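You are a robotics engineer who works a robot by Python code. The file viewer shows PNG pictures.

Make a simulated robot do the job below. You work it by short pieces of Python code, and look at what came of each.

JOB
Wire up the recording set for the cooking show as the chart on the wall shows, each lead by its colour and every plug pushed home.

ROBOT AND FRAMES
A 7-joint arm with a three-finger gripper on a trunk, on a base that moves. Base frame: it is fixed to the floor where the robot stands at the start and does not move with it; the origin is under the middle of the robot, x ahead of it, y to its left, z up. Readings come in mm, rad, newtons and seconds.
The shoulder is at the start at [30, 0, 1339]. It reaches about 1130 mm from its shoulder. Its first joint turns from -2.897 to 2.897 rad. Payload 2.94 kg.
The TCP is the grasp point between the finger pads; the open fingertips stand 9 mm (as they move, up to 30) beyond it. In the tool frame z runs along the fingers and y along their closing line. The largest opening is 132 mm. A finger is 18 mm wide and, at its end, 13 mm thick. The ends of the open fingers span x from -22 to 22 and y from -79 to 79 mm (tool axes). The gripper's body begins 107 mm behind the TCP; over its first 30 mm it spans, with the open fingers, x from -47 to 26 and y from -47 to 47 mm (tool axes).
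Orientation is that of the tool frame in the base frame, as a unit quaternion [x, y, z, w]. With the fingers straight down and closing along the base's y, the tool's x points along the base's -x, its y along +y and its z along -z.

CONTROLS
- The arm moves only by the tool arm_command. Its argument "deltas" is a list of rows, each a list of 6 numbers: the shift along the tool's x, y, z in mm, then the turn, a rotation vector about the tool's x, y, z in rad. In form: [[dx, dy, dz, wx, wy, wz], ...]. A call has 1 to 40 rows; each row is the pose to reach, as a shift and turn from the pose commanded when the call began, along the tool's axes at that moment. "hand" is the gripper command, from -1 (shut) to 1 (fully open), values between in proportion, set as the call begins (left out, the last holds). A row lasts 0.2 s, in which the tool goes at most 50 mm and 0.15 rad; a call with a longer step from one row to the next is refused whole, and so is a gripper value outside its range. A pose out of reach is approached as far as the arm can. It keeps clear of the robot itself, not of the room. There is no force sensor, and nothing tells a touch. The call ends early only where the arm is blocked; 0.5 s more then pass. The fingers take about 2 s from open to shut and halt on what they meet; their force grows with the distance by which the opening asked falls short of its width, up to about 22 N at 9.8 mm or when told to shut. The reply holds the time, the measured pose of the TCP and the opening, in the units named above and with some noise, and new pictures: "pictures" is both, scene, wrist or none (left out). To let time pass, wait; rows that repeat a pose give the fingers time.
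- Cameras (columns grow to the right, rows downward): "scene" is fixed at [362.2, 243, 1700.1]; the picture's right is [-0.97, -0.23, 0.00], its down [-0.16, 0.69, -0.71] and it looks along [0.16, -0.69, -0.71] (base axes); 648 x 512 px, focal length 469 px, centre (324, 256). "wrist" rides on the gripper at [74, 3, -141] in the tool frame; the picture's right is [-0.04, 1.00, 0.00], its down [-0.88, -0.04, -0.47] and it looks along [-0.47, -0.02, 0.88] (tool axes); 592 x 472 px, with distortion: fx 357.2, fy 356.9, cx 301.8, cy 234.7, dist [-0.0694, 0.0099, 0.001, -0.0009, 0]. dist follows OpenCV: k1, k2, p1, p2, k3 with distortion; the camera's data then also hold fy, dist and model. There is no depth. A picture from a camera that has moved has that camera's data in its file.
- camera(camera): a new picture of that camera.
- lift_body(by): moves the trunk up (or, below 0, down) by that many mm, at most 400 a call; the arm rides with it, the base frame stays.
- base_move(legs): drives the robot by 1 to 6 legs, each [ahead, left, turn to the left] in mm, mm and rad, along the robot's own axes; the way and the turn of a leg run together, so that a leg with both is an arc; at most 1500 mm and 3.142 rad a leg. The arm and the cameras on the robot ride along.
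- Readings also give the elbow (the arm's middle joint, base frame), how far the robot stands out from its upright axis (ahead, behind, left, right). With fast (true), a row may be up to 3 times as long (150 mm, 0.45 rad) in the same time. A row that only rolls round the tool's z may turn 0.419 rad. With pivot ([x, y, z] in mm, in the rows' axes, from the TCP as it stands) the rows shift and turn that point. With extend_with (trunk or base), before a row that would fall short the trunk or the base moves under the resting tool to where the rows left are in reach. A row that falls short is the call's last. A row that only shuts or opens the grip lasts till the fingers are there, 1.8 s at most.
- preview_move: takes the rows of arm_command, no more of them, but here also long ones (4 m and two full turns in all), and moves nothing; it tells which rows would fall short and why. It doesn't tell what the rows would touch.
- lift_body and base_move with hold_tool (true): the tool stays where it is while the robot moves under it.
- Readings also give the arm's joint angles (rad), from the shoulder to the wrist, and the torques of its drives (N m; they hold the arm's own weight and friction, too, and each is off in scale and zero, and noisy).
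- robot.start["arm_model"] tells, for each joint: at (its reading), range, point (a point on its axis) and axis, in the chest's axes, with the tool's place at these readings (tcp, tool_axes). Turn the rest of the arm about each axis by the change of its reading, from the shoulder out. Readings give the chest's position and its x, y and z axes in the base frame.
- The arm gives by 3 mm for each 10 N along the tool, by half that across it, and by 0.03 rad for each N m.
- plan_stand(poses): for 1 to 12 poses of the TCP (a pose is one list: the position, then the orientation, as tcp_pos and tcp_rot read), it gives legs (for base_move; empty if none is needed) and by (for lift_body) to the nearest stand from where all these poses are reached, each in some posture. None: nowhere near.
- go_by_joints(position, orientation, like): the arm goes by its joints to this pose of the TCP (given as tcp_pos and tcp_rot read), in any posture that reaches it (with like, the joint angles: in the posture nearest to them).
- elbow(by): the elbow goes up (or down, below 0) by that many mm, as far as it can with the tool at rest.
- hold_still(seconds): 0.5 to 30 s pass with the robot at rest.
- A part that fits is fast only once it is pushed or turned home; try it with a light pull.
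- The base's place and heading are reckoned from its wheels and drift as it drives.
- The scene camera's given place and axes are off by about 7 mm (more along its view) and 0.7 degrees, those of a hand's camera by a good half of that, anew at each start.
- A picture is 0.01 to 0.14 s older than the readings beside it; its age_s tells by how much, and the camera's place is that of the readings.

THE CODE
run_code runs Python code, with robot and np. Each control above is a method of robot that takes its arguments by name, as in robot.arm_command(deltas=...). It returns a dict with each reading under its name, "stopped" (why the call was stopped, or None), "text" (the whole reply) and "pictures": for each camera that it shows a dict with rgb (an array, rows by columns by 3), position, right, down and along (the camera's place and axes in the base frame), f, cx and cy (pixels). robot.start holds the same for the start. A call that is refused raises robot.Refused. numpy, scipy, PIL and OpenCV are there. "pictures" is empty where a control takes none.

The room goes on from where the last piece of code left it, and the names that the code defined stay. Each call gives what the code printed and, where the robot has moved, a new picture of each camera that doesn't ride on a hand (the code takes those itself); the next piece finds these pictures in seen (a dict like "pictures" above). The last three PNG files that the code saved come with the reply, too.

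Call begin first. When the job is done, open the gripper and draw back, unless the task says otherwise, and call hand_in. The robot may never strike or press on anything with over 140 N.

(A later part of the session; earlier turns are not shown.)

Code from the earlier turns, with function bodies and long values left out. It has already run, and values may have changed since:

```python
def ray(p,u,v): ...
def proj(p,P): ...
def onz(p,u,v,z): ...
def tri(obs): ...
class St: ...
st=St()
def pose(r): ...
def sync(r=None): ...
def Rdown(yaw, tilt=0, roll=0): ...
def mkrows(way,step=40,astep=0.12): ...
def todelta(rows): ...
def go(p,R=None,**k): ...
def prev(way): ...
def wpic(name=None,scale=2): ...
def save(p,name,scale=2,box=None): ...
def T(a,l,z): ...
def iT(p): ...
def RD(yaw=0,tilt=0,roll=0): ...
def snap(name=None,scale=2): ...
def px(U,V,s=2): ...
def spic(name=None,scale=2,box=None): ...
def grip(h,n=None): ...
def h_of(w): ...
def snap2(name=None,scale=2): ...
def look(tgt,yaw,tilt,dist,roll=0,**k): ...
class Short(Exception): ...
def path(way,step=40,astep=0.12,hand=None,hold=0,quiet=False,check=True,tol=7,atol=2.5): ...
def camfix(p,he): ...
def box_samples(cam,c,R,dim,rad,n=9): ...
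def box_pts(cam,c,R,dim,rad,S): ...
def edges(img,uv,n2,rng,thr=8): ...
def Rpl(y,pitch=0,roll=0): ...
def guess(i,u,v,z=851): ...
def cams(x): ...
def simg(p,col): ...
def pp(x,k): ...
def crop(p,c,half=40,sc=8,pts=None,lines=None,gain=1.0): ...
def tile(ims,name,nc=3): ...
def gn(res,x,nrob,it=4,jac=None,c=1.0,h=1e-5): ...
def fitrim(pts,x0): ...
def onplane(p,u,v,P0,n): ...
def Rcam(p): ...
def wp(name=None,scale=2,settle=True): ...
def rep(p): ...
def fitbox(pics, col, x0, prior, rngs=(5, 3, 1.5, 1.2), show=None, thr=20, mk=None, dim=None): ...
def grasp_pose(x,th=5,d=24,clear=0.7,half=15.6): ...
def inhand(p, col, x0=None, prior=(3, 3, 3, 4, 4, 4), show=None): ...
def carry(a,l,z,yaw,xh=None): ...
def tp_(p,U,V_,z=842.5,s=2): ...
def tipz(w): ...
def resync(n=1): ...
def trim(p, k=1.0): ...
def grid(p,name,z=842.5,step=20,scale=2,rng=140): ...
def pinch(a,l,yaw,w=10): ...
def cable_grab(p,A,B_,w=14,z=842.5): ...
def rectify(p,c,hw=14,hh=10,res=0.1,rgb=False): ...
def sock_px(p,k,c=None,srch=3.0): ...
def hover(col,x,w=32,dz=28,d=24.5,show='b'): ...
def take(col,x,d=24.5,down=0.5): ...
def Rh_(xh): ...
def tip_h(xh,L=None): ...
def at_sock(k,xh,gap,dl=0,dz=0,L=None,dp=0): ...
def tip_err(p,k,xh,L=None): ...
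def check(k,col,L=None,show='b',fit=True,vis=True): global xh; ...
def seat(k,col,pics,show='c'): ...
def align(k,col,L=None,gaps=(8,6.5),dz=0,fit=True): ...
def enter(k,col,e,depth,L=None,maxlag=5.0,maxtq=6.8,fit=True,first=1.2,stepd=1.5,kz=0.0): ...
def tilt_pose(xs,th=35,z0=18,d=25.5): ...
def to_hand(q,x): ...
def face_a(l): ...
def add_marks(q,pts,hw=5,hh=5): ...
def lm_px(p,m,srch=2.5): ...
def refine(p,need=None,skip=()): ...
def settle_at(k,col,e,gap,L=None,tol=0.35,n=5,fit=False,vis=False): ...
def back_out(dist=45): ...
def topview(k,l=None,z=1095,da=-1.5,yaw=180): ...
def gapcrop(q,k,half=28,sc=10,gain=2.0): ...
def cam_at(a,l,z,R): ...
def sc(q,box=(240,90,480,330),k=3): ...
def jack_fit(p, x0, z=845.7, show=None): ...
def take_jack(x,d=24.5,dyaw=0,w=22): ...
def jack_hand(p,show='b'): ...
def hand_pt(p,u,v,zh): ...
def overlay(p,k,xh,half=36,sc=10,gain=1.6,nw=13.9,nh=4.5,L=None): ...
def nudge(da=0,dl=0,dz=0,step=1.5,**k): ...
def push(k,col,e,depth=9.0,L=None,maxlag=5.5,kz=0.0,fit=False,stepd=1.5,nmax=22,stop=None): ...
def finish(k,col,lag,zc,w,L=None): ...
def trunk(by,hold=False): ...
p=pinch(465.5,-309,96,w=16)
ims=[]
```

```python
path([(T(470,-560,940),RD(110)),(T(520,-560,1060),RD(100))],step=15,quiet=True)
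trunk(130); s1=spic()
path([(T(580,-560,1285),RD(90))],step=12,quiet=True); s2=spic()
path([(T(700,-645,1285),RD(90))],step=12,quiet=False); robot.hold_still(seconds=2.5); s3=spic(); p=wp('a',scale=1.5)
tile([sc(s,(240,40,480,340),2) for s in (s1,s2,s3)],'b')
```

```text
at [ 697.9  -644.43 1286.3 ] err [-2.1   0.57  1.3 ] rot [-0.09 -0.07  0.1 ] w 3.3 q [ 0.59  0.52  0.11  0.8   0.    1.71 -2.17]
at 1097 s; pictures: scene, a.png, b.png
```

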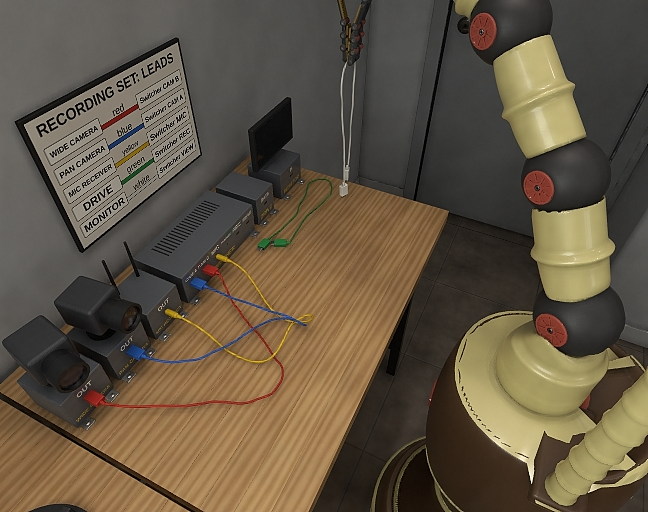

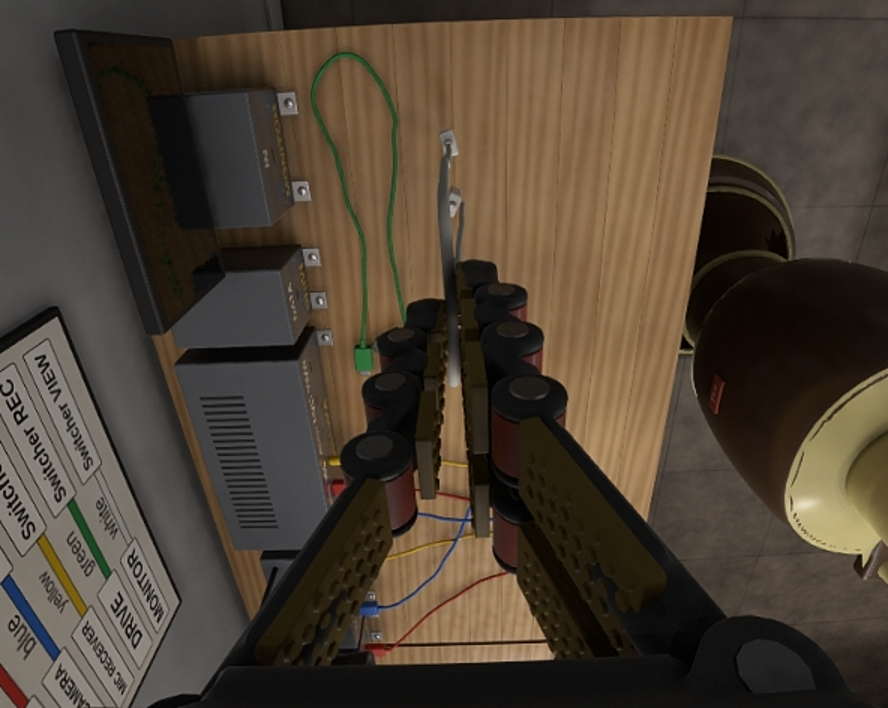

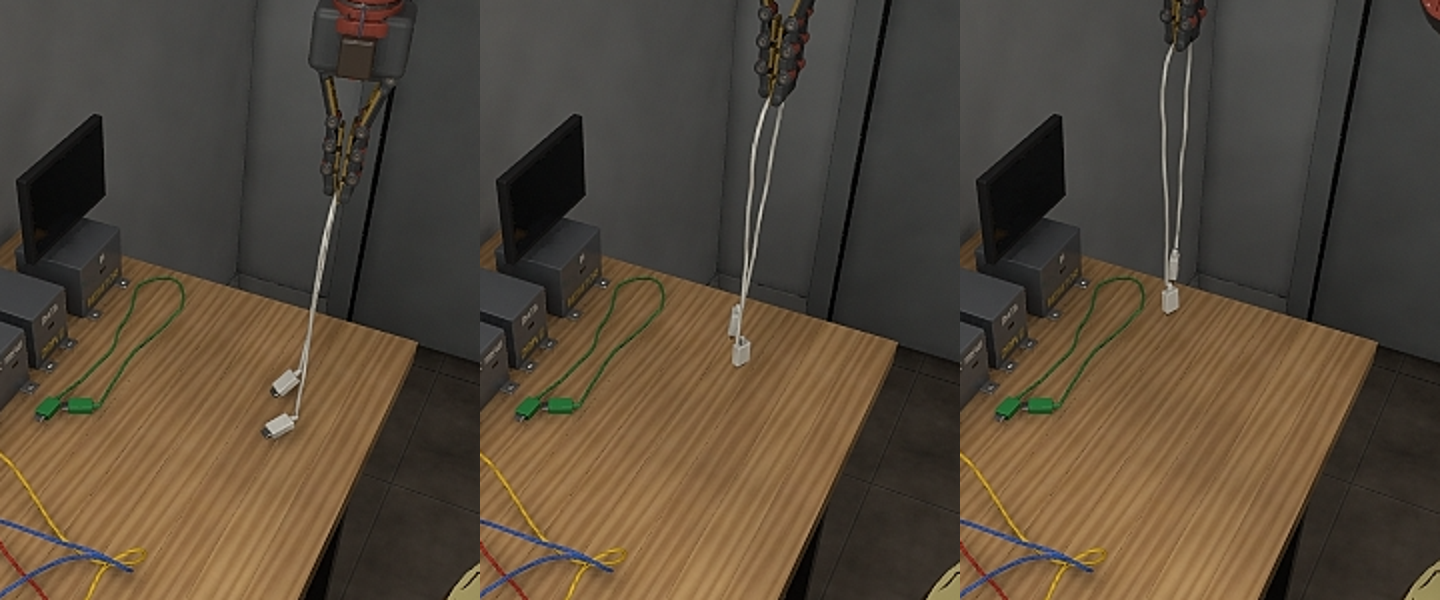

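```python
go(T(728,-675,1275),RD(78),step=8,quiet=True); robot.hold_still(seconds=1.5)
path([(T(724,-675,1240),None),(T(700,-670,1205),None),(T(665,-661,1165),None)],step=7,quiet=True); s1=spic()
path([(T(612,-648,1112),None),(T(535,-628,1030),None)],step=12,quiet=True); s2=spic()
path([(T(462,-610,935),None),(T(432,-602,885),None)],step=12,quiet=False); s3=spic(); p=wp('a',scale=1.5)
tile([sc(s,(260,120,500,300),2) for s in (s1,s2,s3)],'b')
```

```text
at [ 432.15 -604.43  884.7 ] err [ 0.15 -2.43 -0.3 ] rot [-0.19 -0.12  0.1 ] w 3.4 q [ 0.85 -0.    0.74  1.79  0.    0.61 -2.22]
at 1117 s; pictures: scene, a.png, b.png
```

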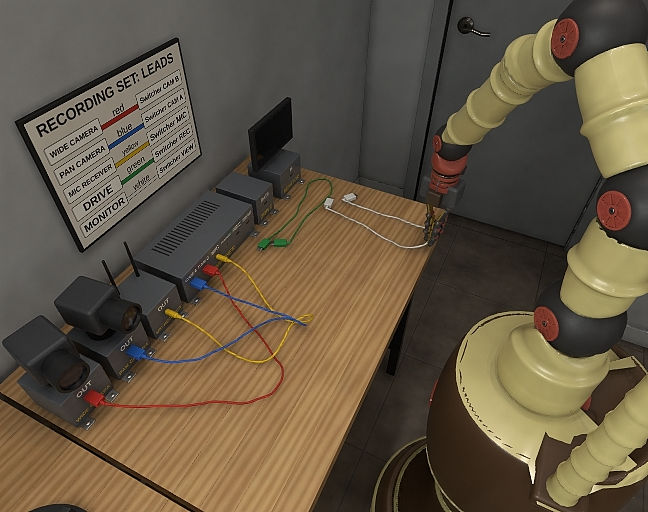

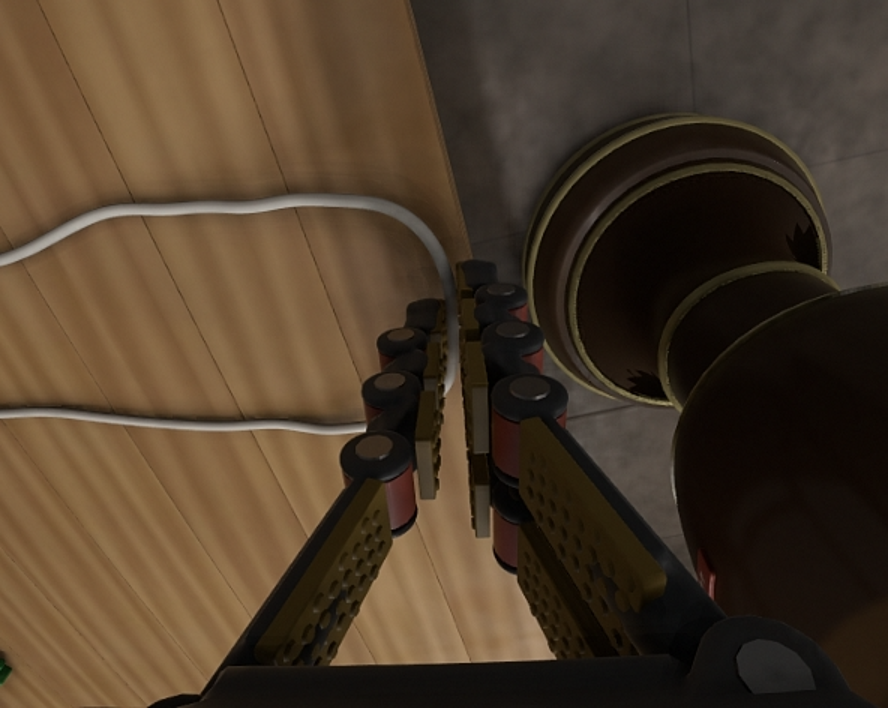

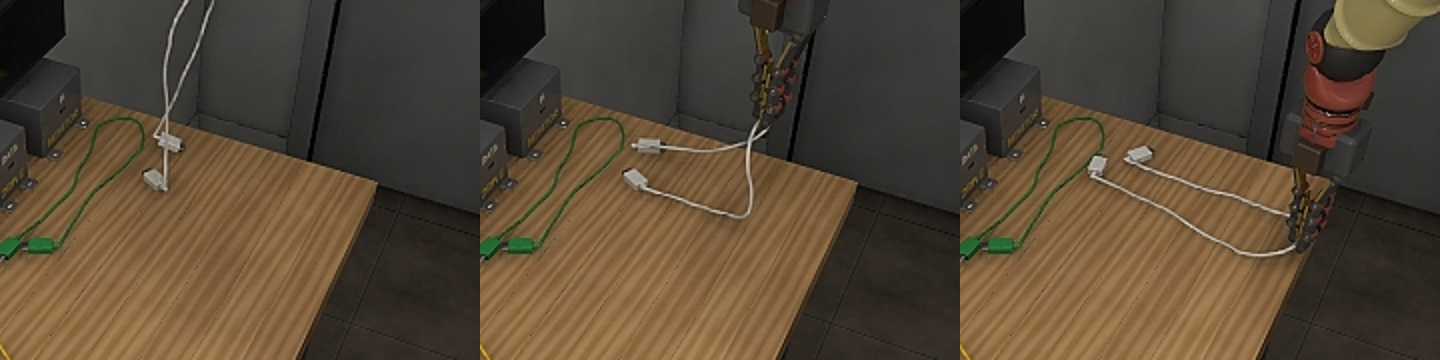

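```python
go(T(382,-592,873),step=6,quiet=True); s1=spic()
go(st.p+[0,0,-3],quiet=True); grip(h_of(18)); go(st.p+[0,0,50],step=10,quiet=True)
go(T(520,-600,1000),RD(40),step=25,quiet=True)
go(T(740,-540,1080),RD(0),step=25,hand=h_of(32)); p=wp(); grid(p,'a',z=846,rng=220)
```

```text
width 18.3 None
at [ 740.02 -540.87 1080.1 ] err [ 0.02 -0.87  0.1 ] rot [-0.03 -0.23 -0.01] w 32.0 q [ 0.43  0.37  0.37  1.19  0.    1.21 -0.43]
at 1131 s; pictures: scene, a.png
```

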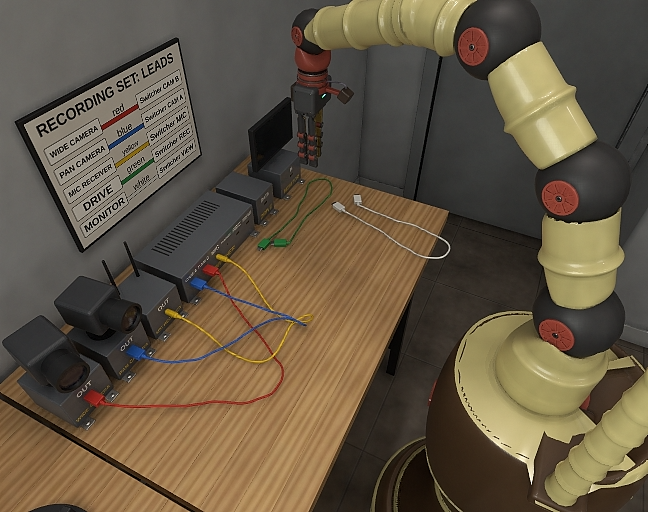

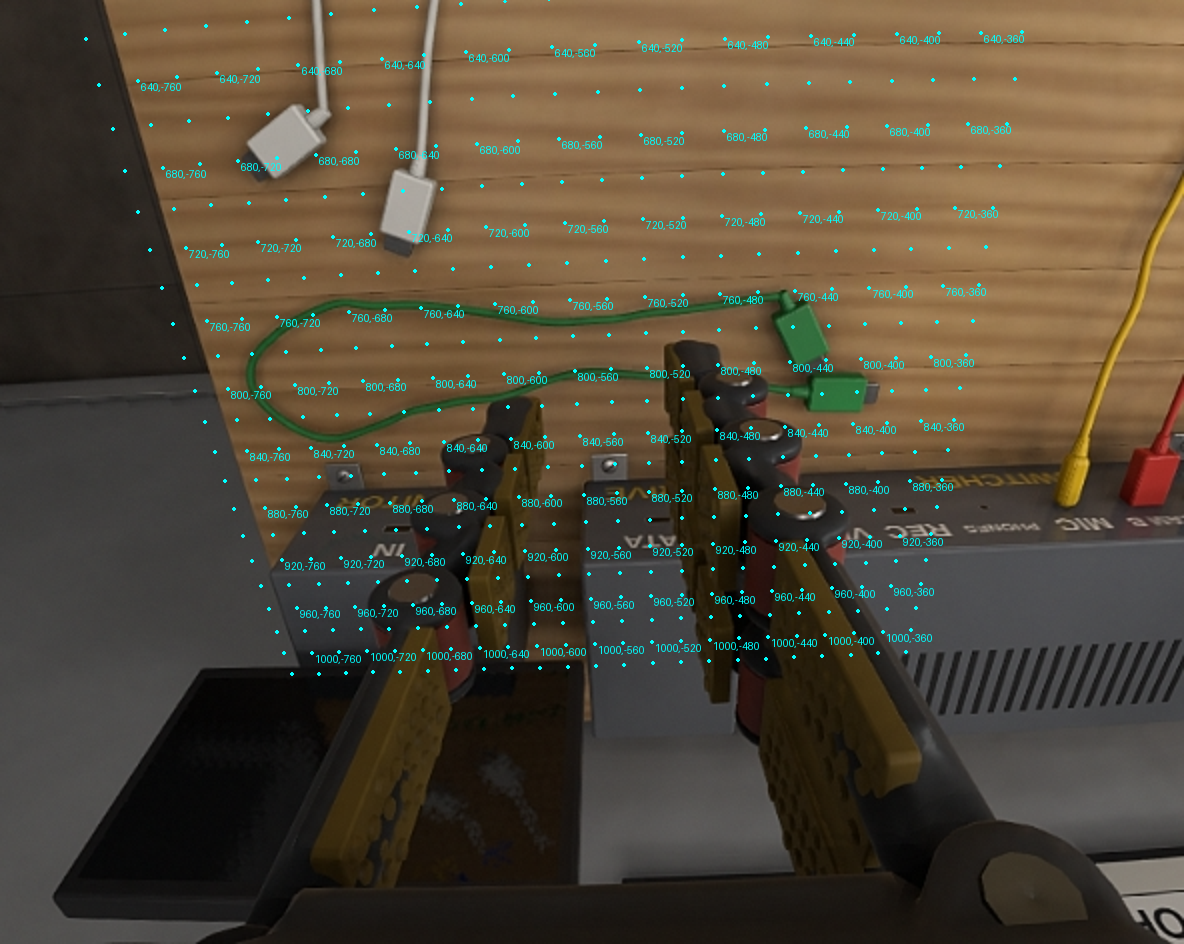

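```python
c1=tp_(p,795,313,851);c2=tp_(p,812,362,851);print(c1,c2,np.degrees(np.arctan2(*(c2-c1)[[1,0]])))
go(T(772,-441,960),RD(20),step=25,quiet=True); p=wp()
x=fitbox([p],'green',[781,-437,846,20,0,0],[8,8,.2,10,1,1],rngs=(7,5,3,1.5,1.2),show='c')
x,p=hover('green',x)
```

```text
[ 771.   -440.22  851.  ] [ 799.06 -428.78  851.  ] 22.186419801200387
green fit [ 783.46 -433.51  846.03   26.89    0.1     1.61] n 32 med 0.13 sd [0.12 0.08 0.2  0.46 0.99 0.72]
tool [ 774.72 -437.87  898.05] d [-0.8  -0.34  0.05] rot [ 0.06  0.24 -0.22] w 32.0 tq [  1.58 -17.23 -23.23 -16.03   0.46   0.18  -0.59]
green fit [ 783.13 -433.47  846.07   26.69    0.34    2.87] n 46 med 0.14 sd [0.11 0.06 0.19 0.29 0.87 0.55]
at 1137 s; pictures: scene, c.png, a.png, b.png
```

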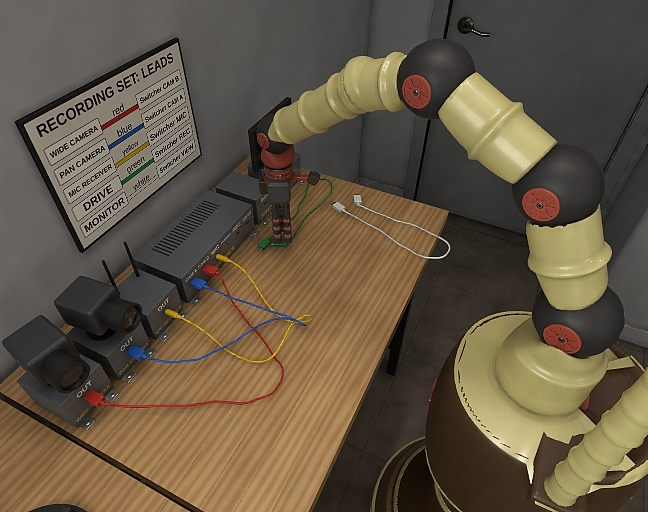

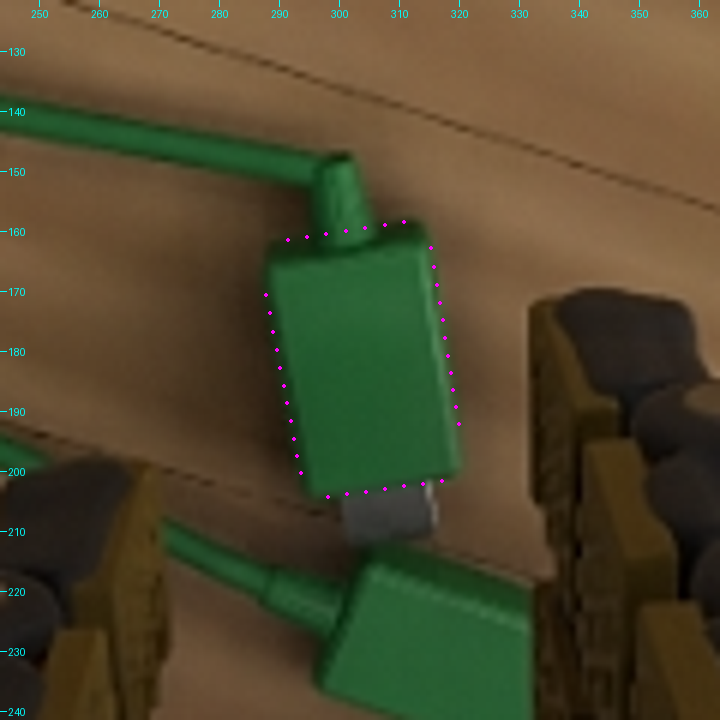

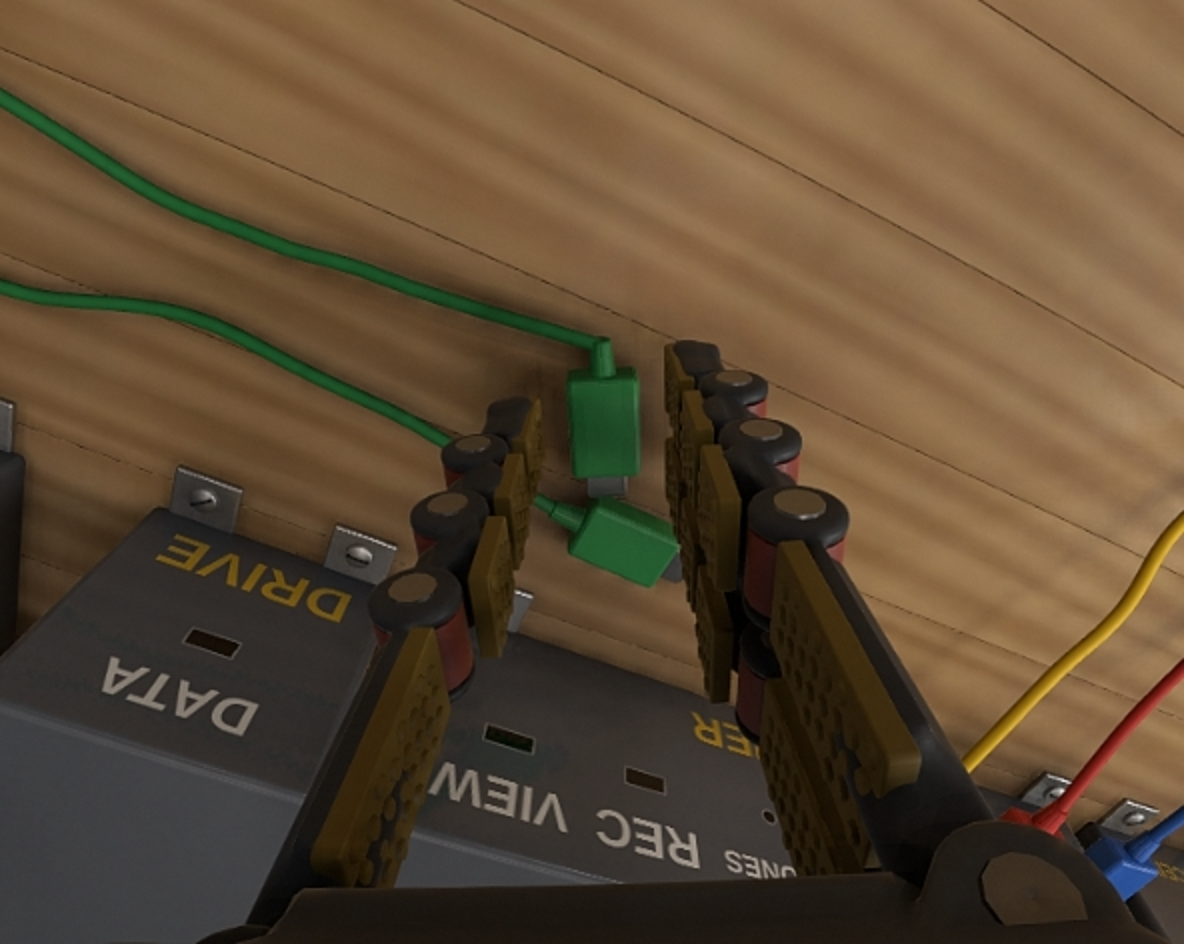

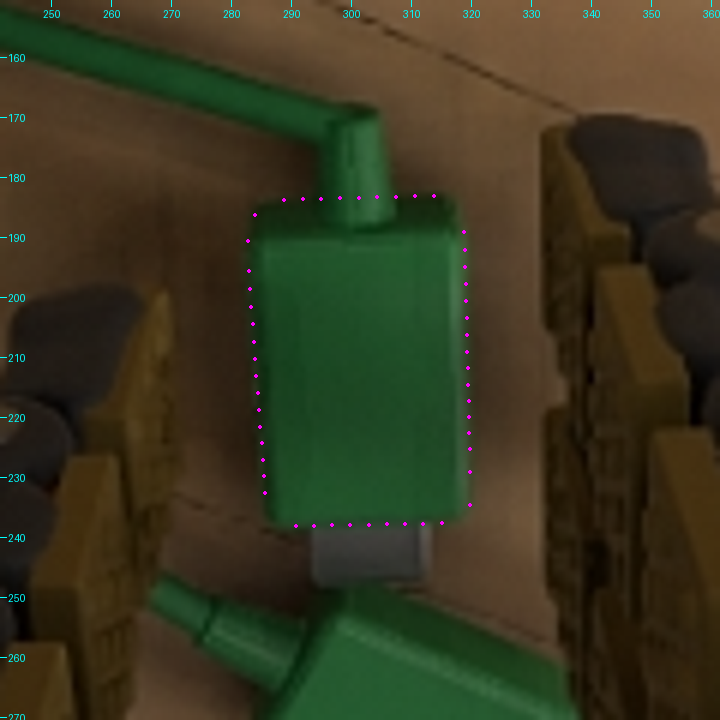

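```python
p1,p2=take('green',x,d=24.3)
xh0=inhand(p2,'green',[8.9,0,-23.3,0,0,0],(3,3,.4,4,1,1),show='b'); xh=xh0.copy()
```

```text
green fit [ 783.81 -433.06  846.11   26.39   -0.      1.97] n 49 med 0.13 sd [0.11 0.06 0.19 0.26 0.79 0.51]
tool [ 776.32 -436.71  868.21] d [ 0.23  0.73 -0.64] rot [-0.12 -0.23  0.34] w 21.3 tq [  1.07 -18.3  -22.25 -14.97   0.4    0.11  -0.46]
tool [ 777.05 -438.08  895.22] d [ 0.96 -0.64  1.36] rot [-0.12 -0.24  0.35] w 21.3 tq [  1.22 -17.82 -23.19 -15.89   0.46   0.21  -0.5 ]
green fit [  8.27  -0.   -23.6   -0.38   0.41  -0.17] n 46 med 0.14 sd [0.17 0.06 0.31 0.28 0.78 0.8 ]
at 1146 s; pictures: scene, a.png, b.png
```

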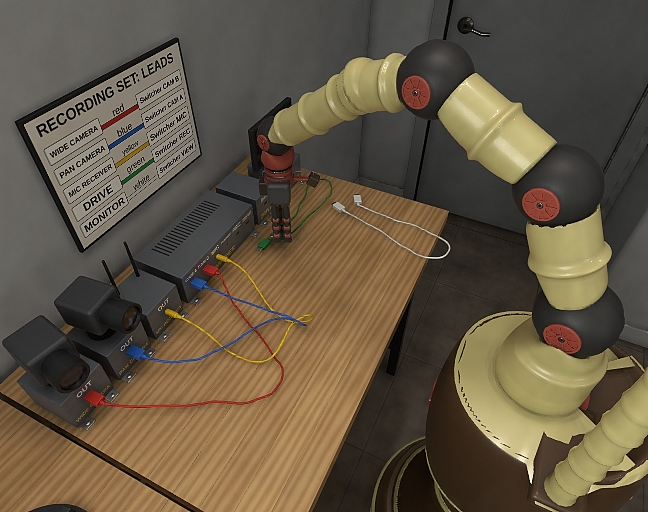

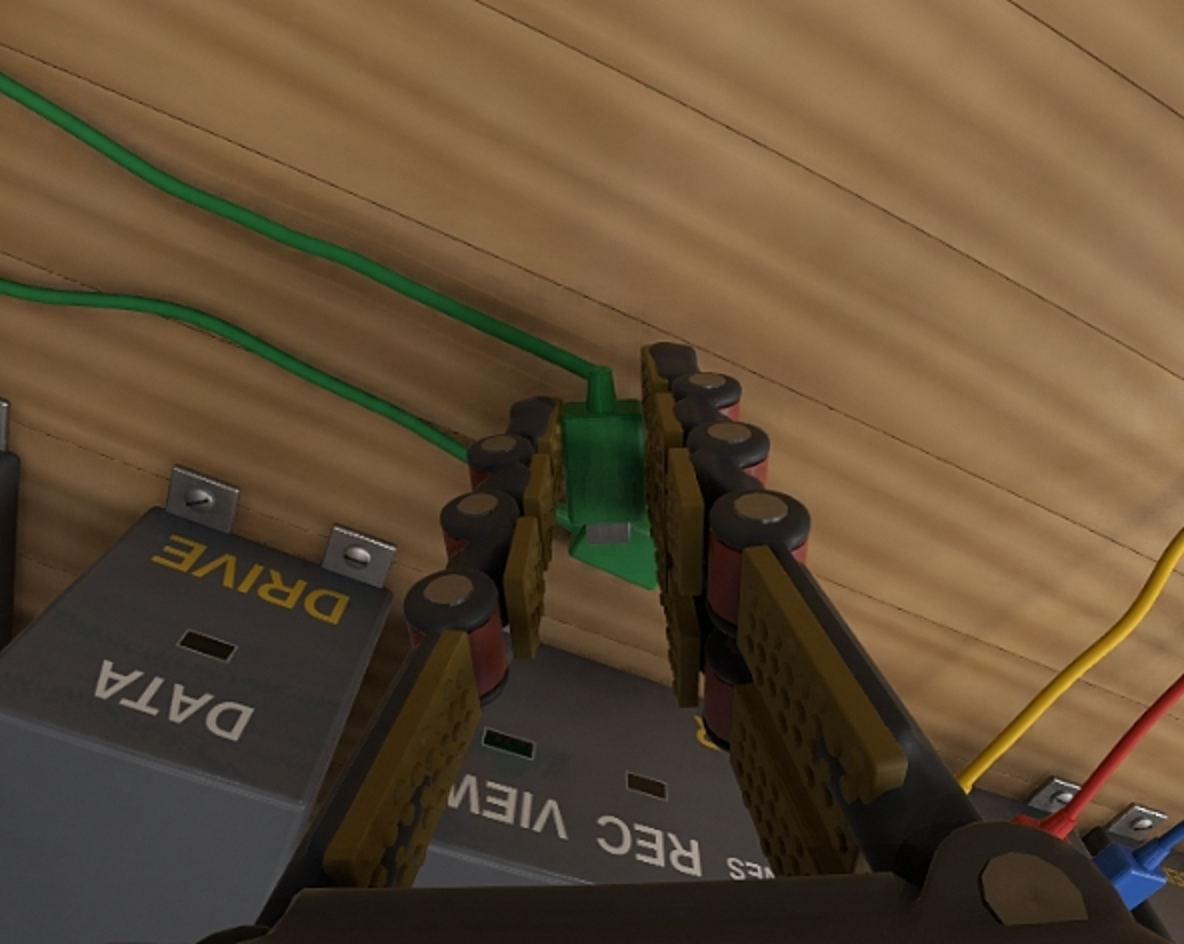

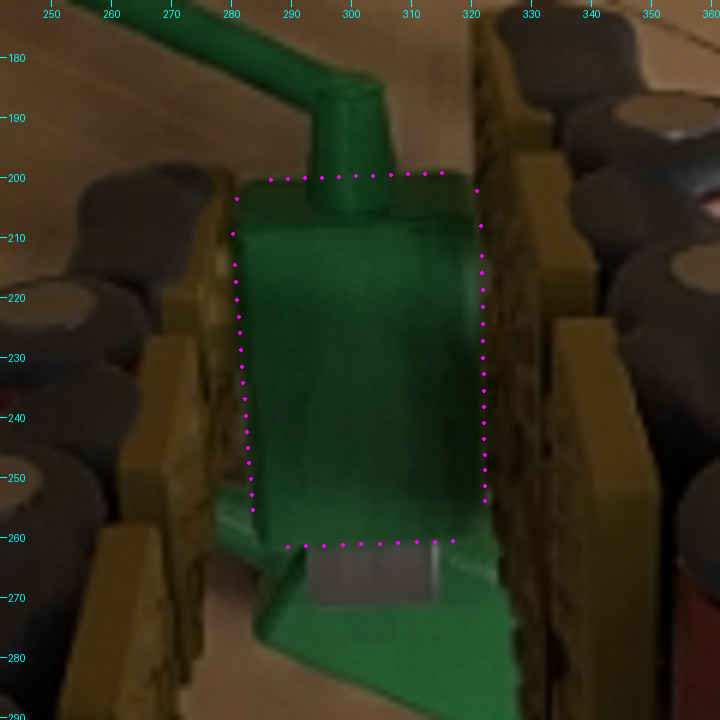

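```python
path([(T(775,-450,1000),RD(50)),(T(775,-480,1130),RD(60))],step=15,quiet=True); s1=spic()
trunk(170); s2=spic()
go(T(765,-450,1370),RD(40),step=12,quiet=True)
trunk(110); s3=spic(); print(iT(st.p),st.r['trunk travel left (down, up)'] if 'trunk travel left (down, up)' in st.r else st.r['text'])
tile([sc(s,(200,20,440,300),2) for s in (s1,s2,s3)],'b')
```

```text
[ 765.68 -449.6  1478.61] [-454.0, 86.0]
at 1159 s; pictures: scene, b.png
```

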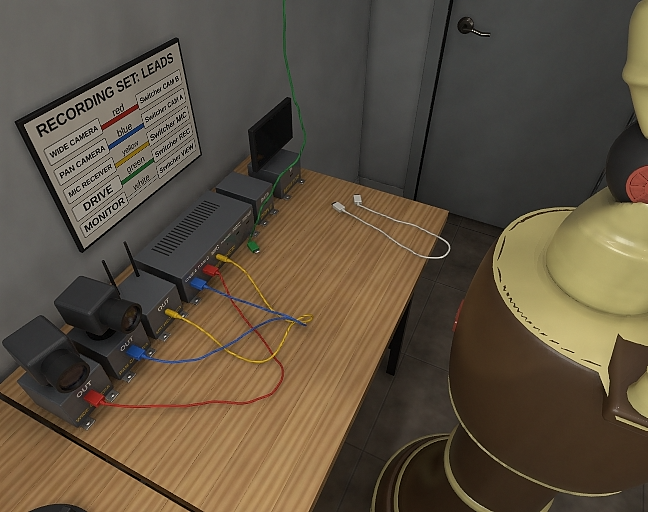

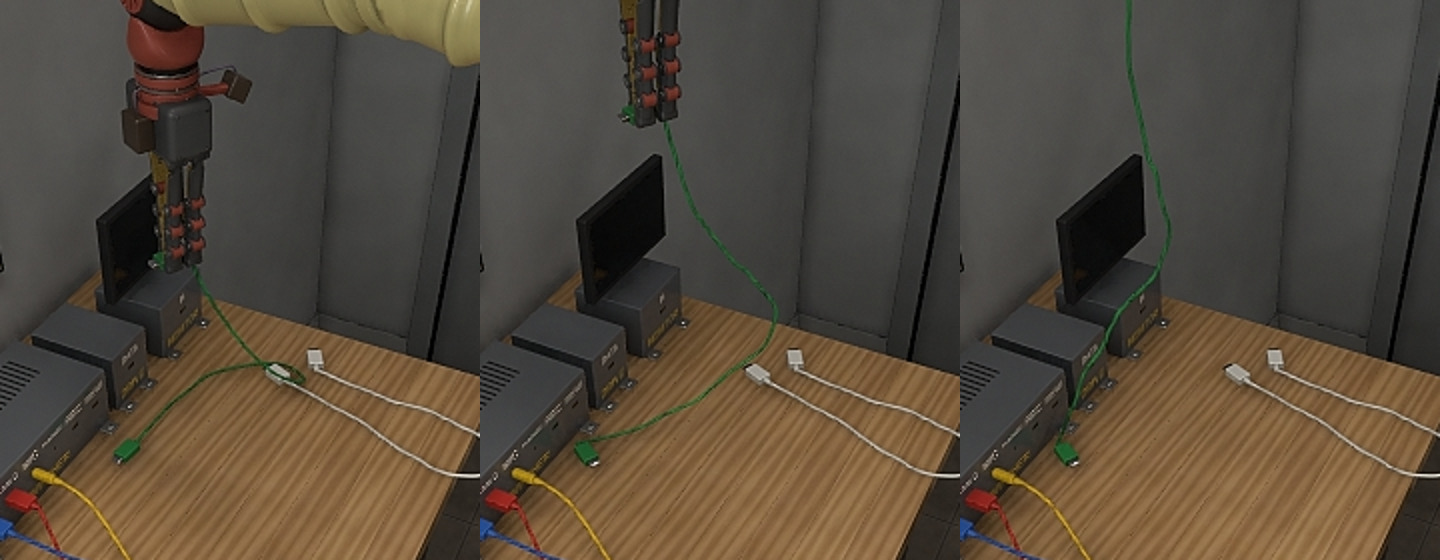

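```python
go(T(780,-410,1490),RD(0),step=10,quiet=True)
trunk(50)
go(T(780,-400,1600),RD(0),step=3,quiet=False); robot.hold_still(seconds=2); p=wp('a',scale=1.5)
```

```text
at [ 778.46 -400.91 1598.8 ] err [-1.54 -0.91 -1.2 ] rot [ 0.24  0.09 -0.01] w 20.9 q [ 0.21  0.41  0.14  0.97  0.01  1.61 -0.22]
at 1172 s; pictures: scene, a.png
```

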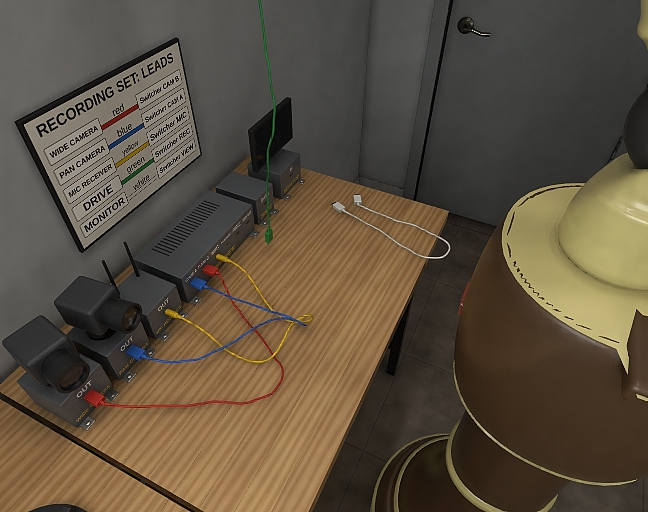

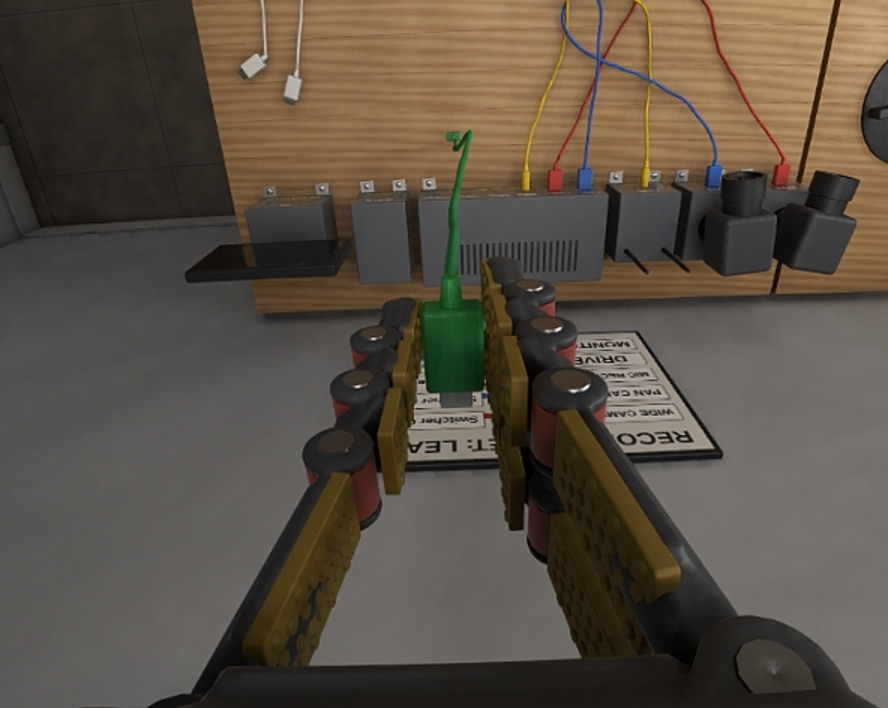

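```python
path([(T(765,-395,1580),None),(T(730,-395,1550),None),(T(680,-395,1505),None)],step=7,quiet=True); s1=spic()
path([(T(610,-400,1430),None)],step=12,quiet=True)
trunk(-70)
path([(T(560,-430,1320),None)],step=12,quiet=True); s2=spic()
trunk(-90)
path([(T(590,-480,1200),None)],step=12,quiet=True); s3=spic(); p=wp('a',scale=1.5)
tile([sc(s,(200,80,460,360),2) for s in (s1,s2,s3)],'b')
```

```text
at 1191 s; pictures: scene, a.png, b.png
```

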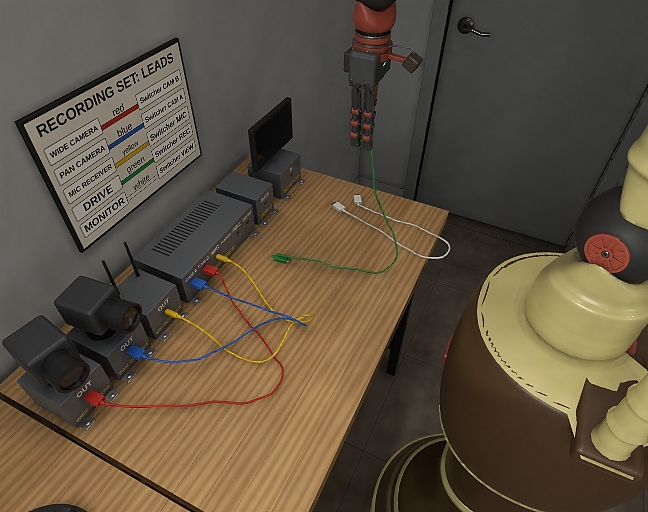

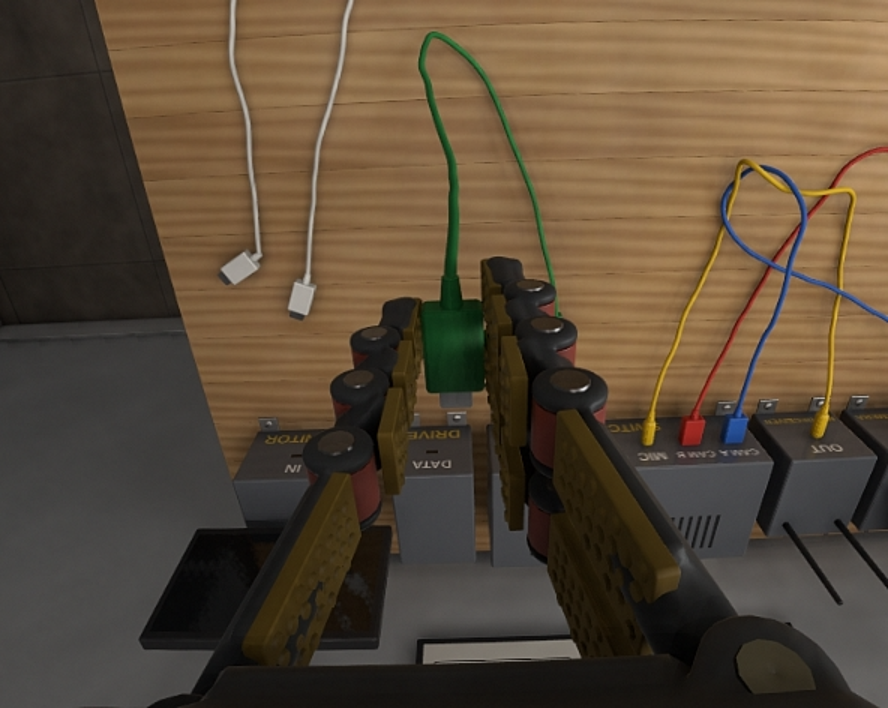

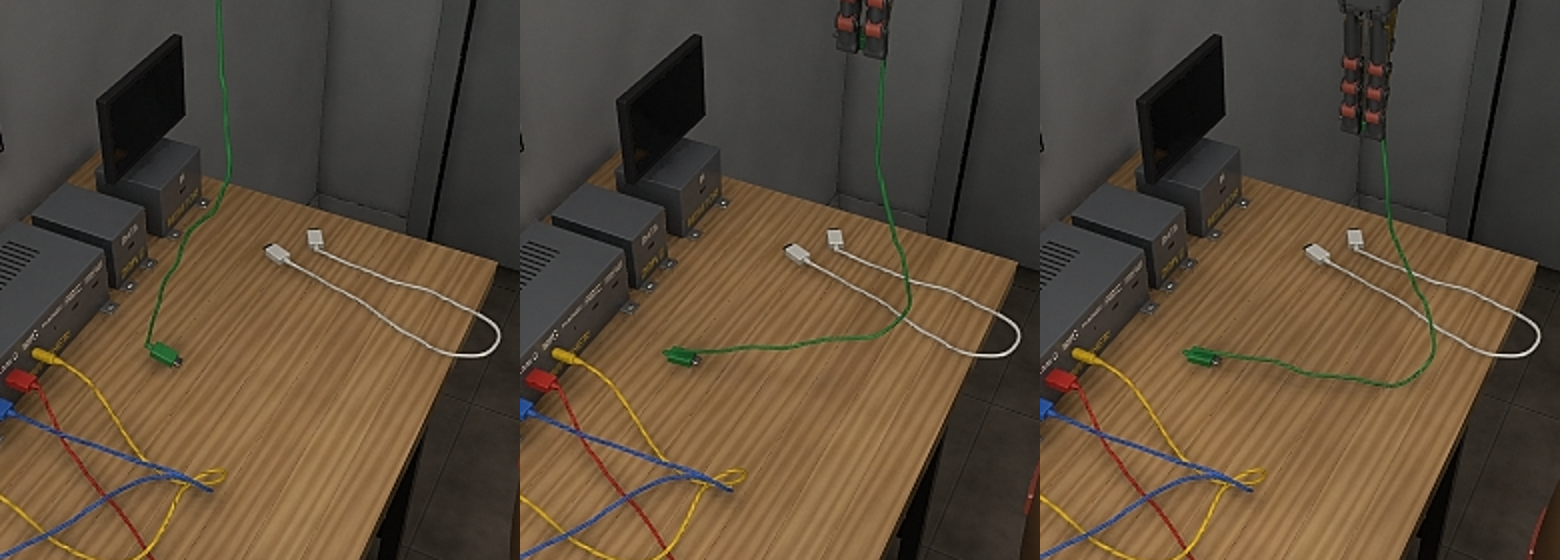

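```python
go(T(570,-420,1270),RD(0),step=12,quiet=True)
trunk(160); ims=[]
for a_,z in [(560,1470),(550,1500),(520,1505),(490,1505)]:
    go(T(a_,-400,z),RD(0),step=5,quiet=True); ims.append(sc(spic(),(240,200,360,300),4))
p=wp('a',scale=1.5); tile(ims,'b',nc=2)
```

```text
at 1207 s; pictures: scene, a.png, b.png
```

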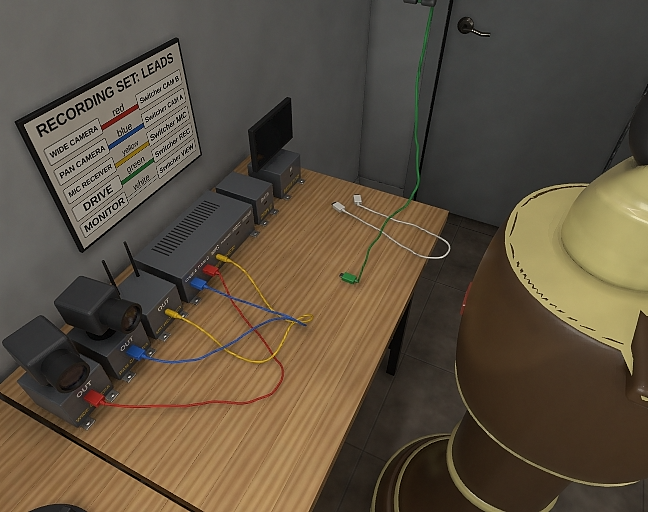

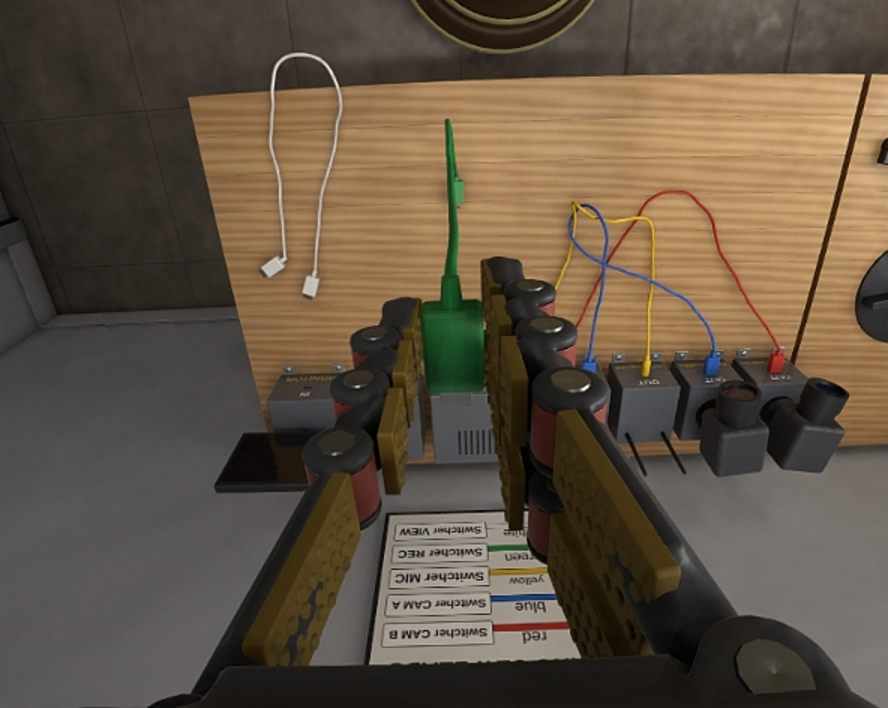

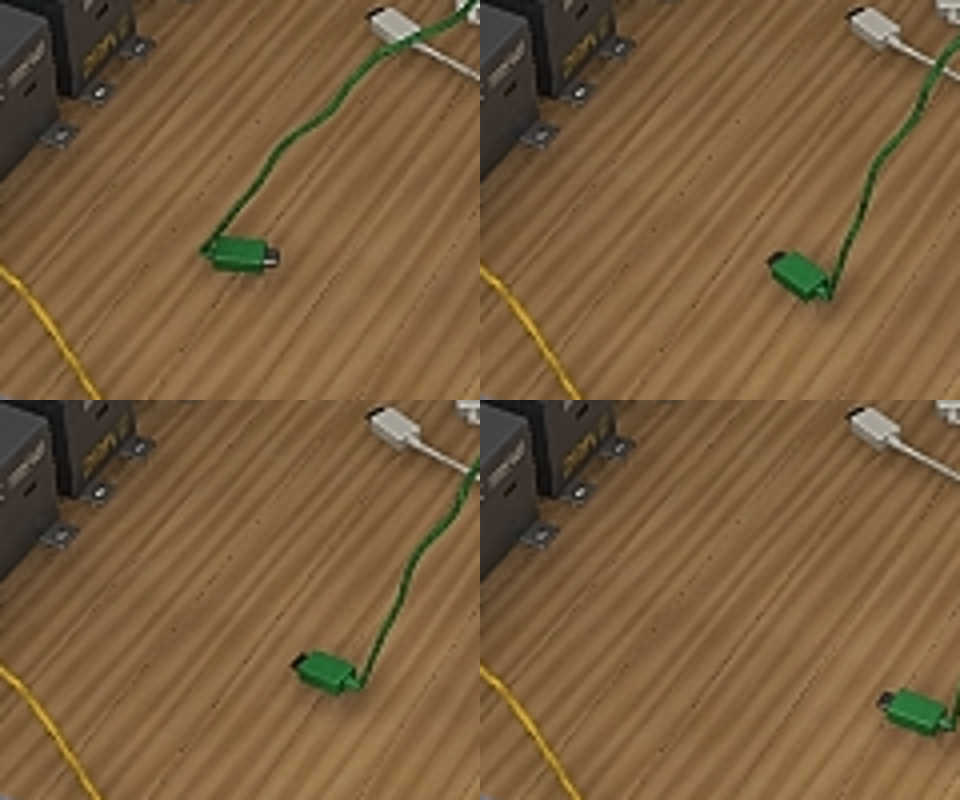

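```python
go(T(510,-420,1450),RD(0),step=8,quiet=True); ims=[sc(spic(),(240,140,480,340),2)]
trunk(-70); go(T(570,-455,1360),RD(0),step=10,quiet=True)
trunk(-90); go(T(660,-485,1240),RD(0),step=10,quiet=True); ims.append(sc(spic(),(240,140,480,340),2))
trunk(-90); go(T(740,-505,1110),RD(0),step=10,quiet=True)
trunk(-80); go(T(785,-515,1000),RD(0),step=10,quiet=True); ims.append(sc(spic(),(240,140,480,340),2))
p=wp('a'); tile(ims,'b'); print(st.r['text'])
```

```text
time_s: 1229.4
tcp_pos: [650.5, -678.2, 998.4]
tcp_rot: [0.113, 0.994, 0.0, 0.0]
width: 21.2
joint angles: [0.368, 0.476, 0.442, 1.1, 0.002, 1.119, -0.372]
joint torques: [0.77, -19.13, -23.23, -17.51, 0.46, 0.01, -0.42]
elbow: [320.7, -452.1, 1413.7]
trunk travel left (down, up): [-174.0, 366.0]
robot x, y, heading: [38.0, -275.9, -0.23]
stands out: [745.0, 275.0, 270.0, 307.0]
chest position: [45.1, -279.0, 1111.0]
chest axes: [[0.9735, -0.2287, -0.0056], [0.2287, 0.9735, 0.0011], [0.0052, -0.0023, 1.0]]
at 1229 s; pictures: scene, a.png, b.png
```

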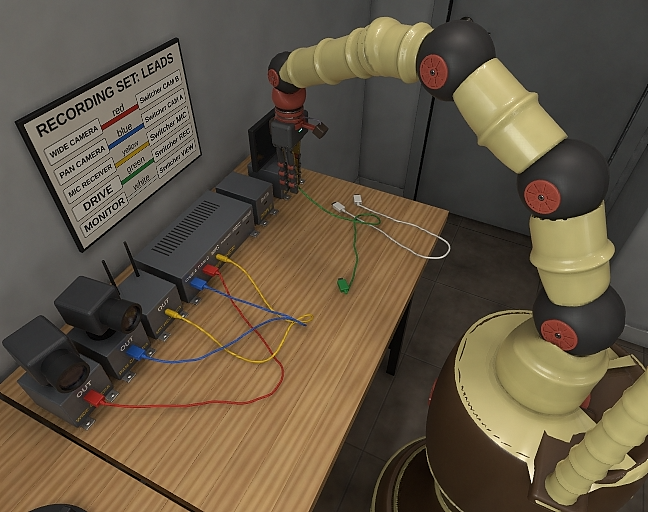

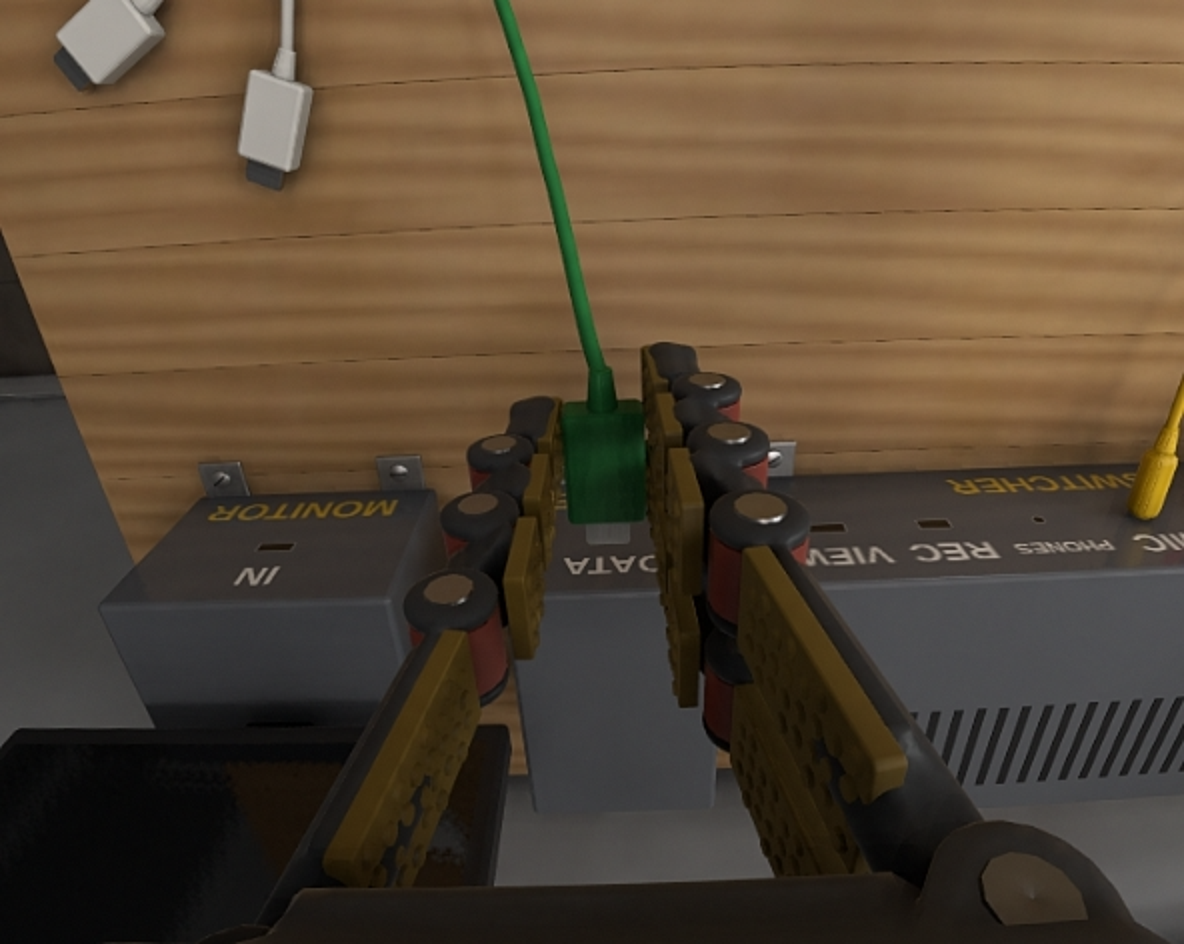

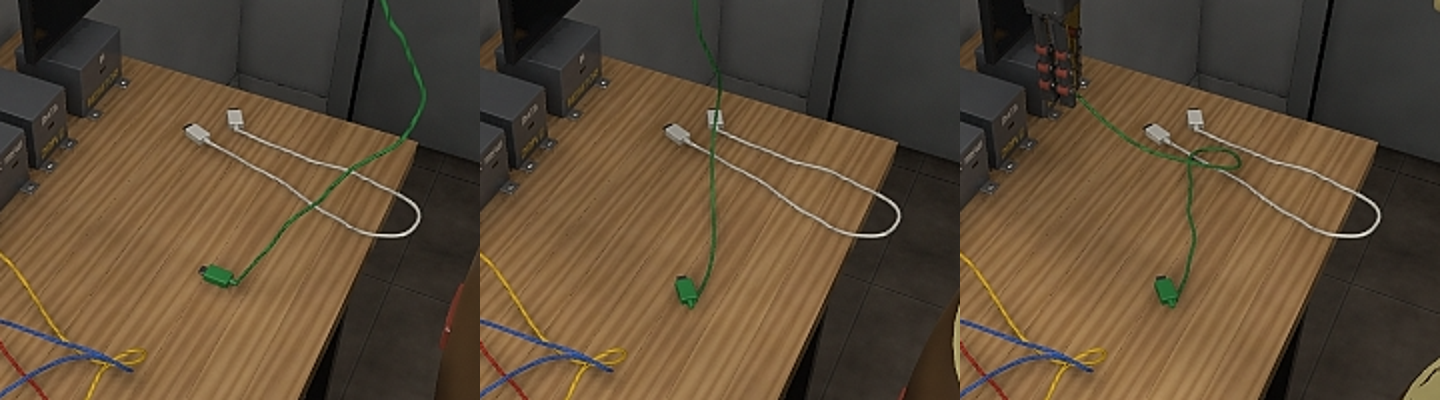

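```python
trunk(-100,hold=True)
p=wp(); xh0=inhand(p,'green',[8.3,0,-23.3,0,0,0],(1.5,1,.3,1,.5,.5)); xh=xh0.copy()
tp,tR=at_sock('drive',xh,30); go(tp+[0,0,40],tR,step=20,quiet=True); go(tp,tR,step=10,quiet=True)
p=wp('a'); rep(p); q,e,ang=check('drive','green')
```

```text
green fit [  8.17   0.01 -23.53  -0.     0.48  -0.07] n 50 med 0.17 sd [0.15 0.05 0.25 0.24 0.46 0.46]
tool [ 809.01 -515.64  911.93] d [-0.19 -0.95 -1.03] rot [-0.09 -0.    0.23] w 21.2 tq [  0.84 -19.25 -24.32 -17.59   0.41   0.05  -0.41]
  tip [-30.89  -0.86  -0.32] raw [-30.12  -0.88  -1.06] ang [ 0.2   0.15 -0.2 ] xh [  8.21   0.02 -23.61  -0.05] ['REC', 'VIEW', 'drive', 'mon'] w 21.2 tq [0.36 0.1 ]
at 1236 s; pictures: scene, a.png, b.png
```

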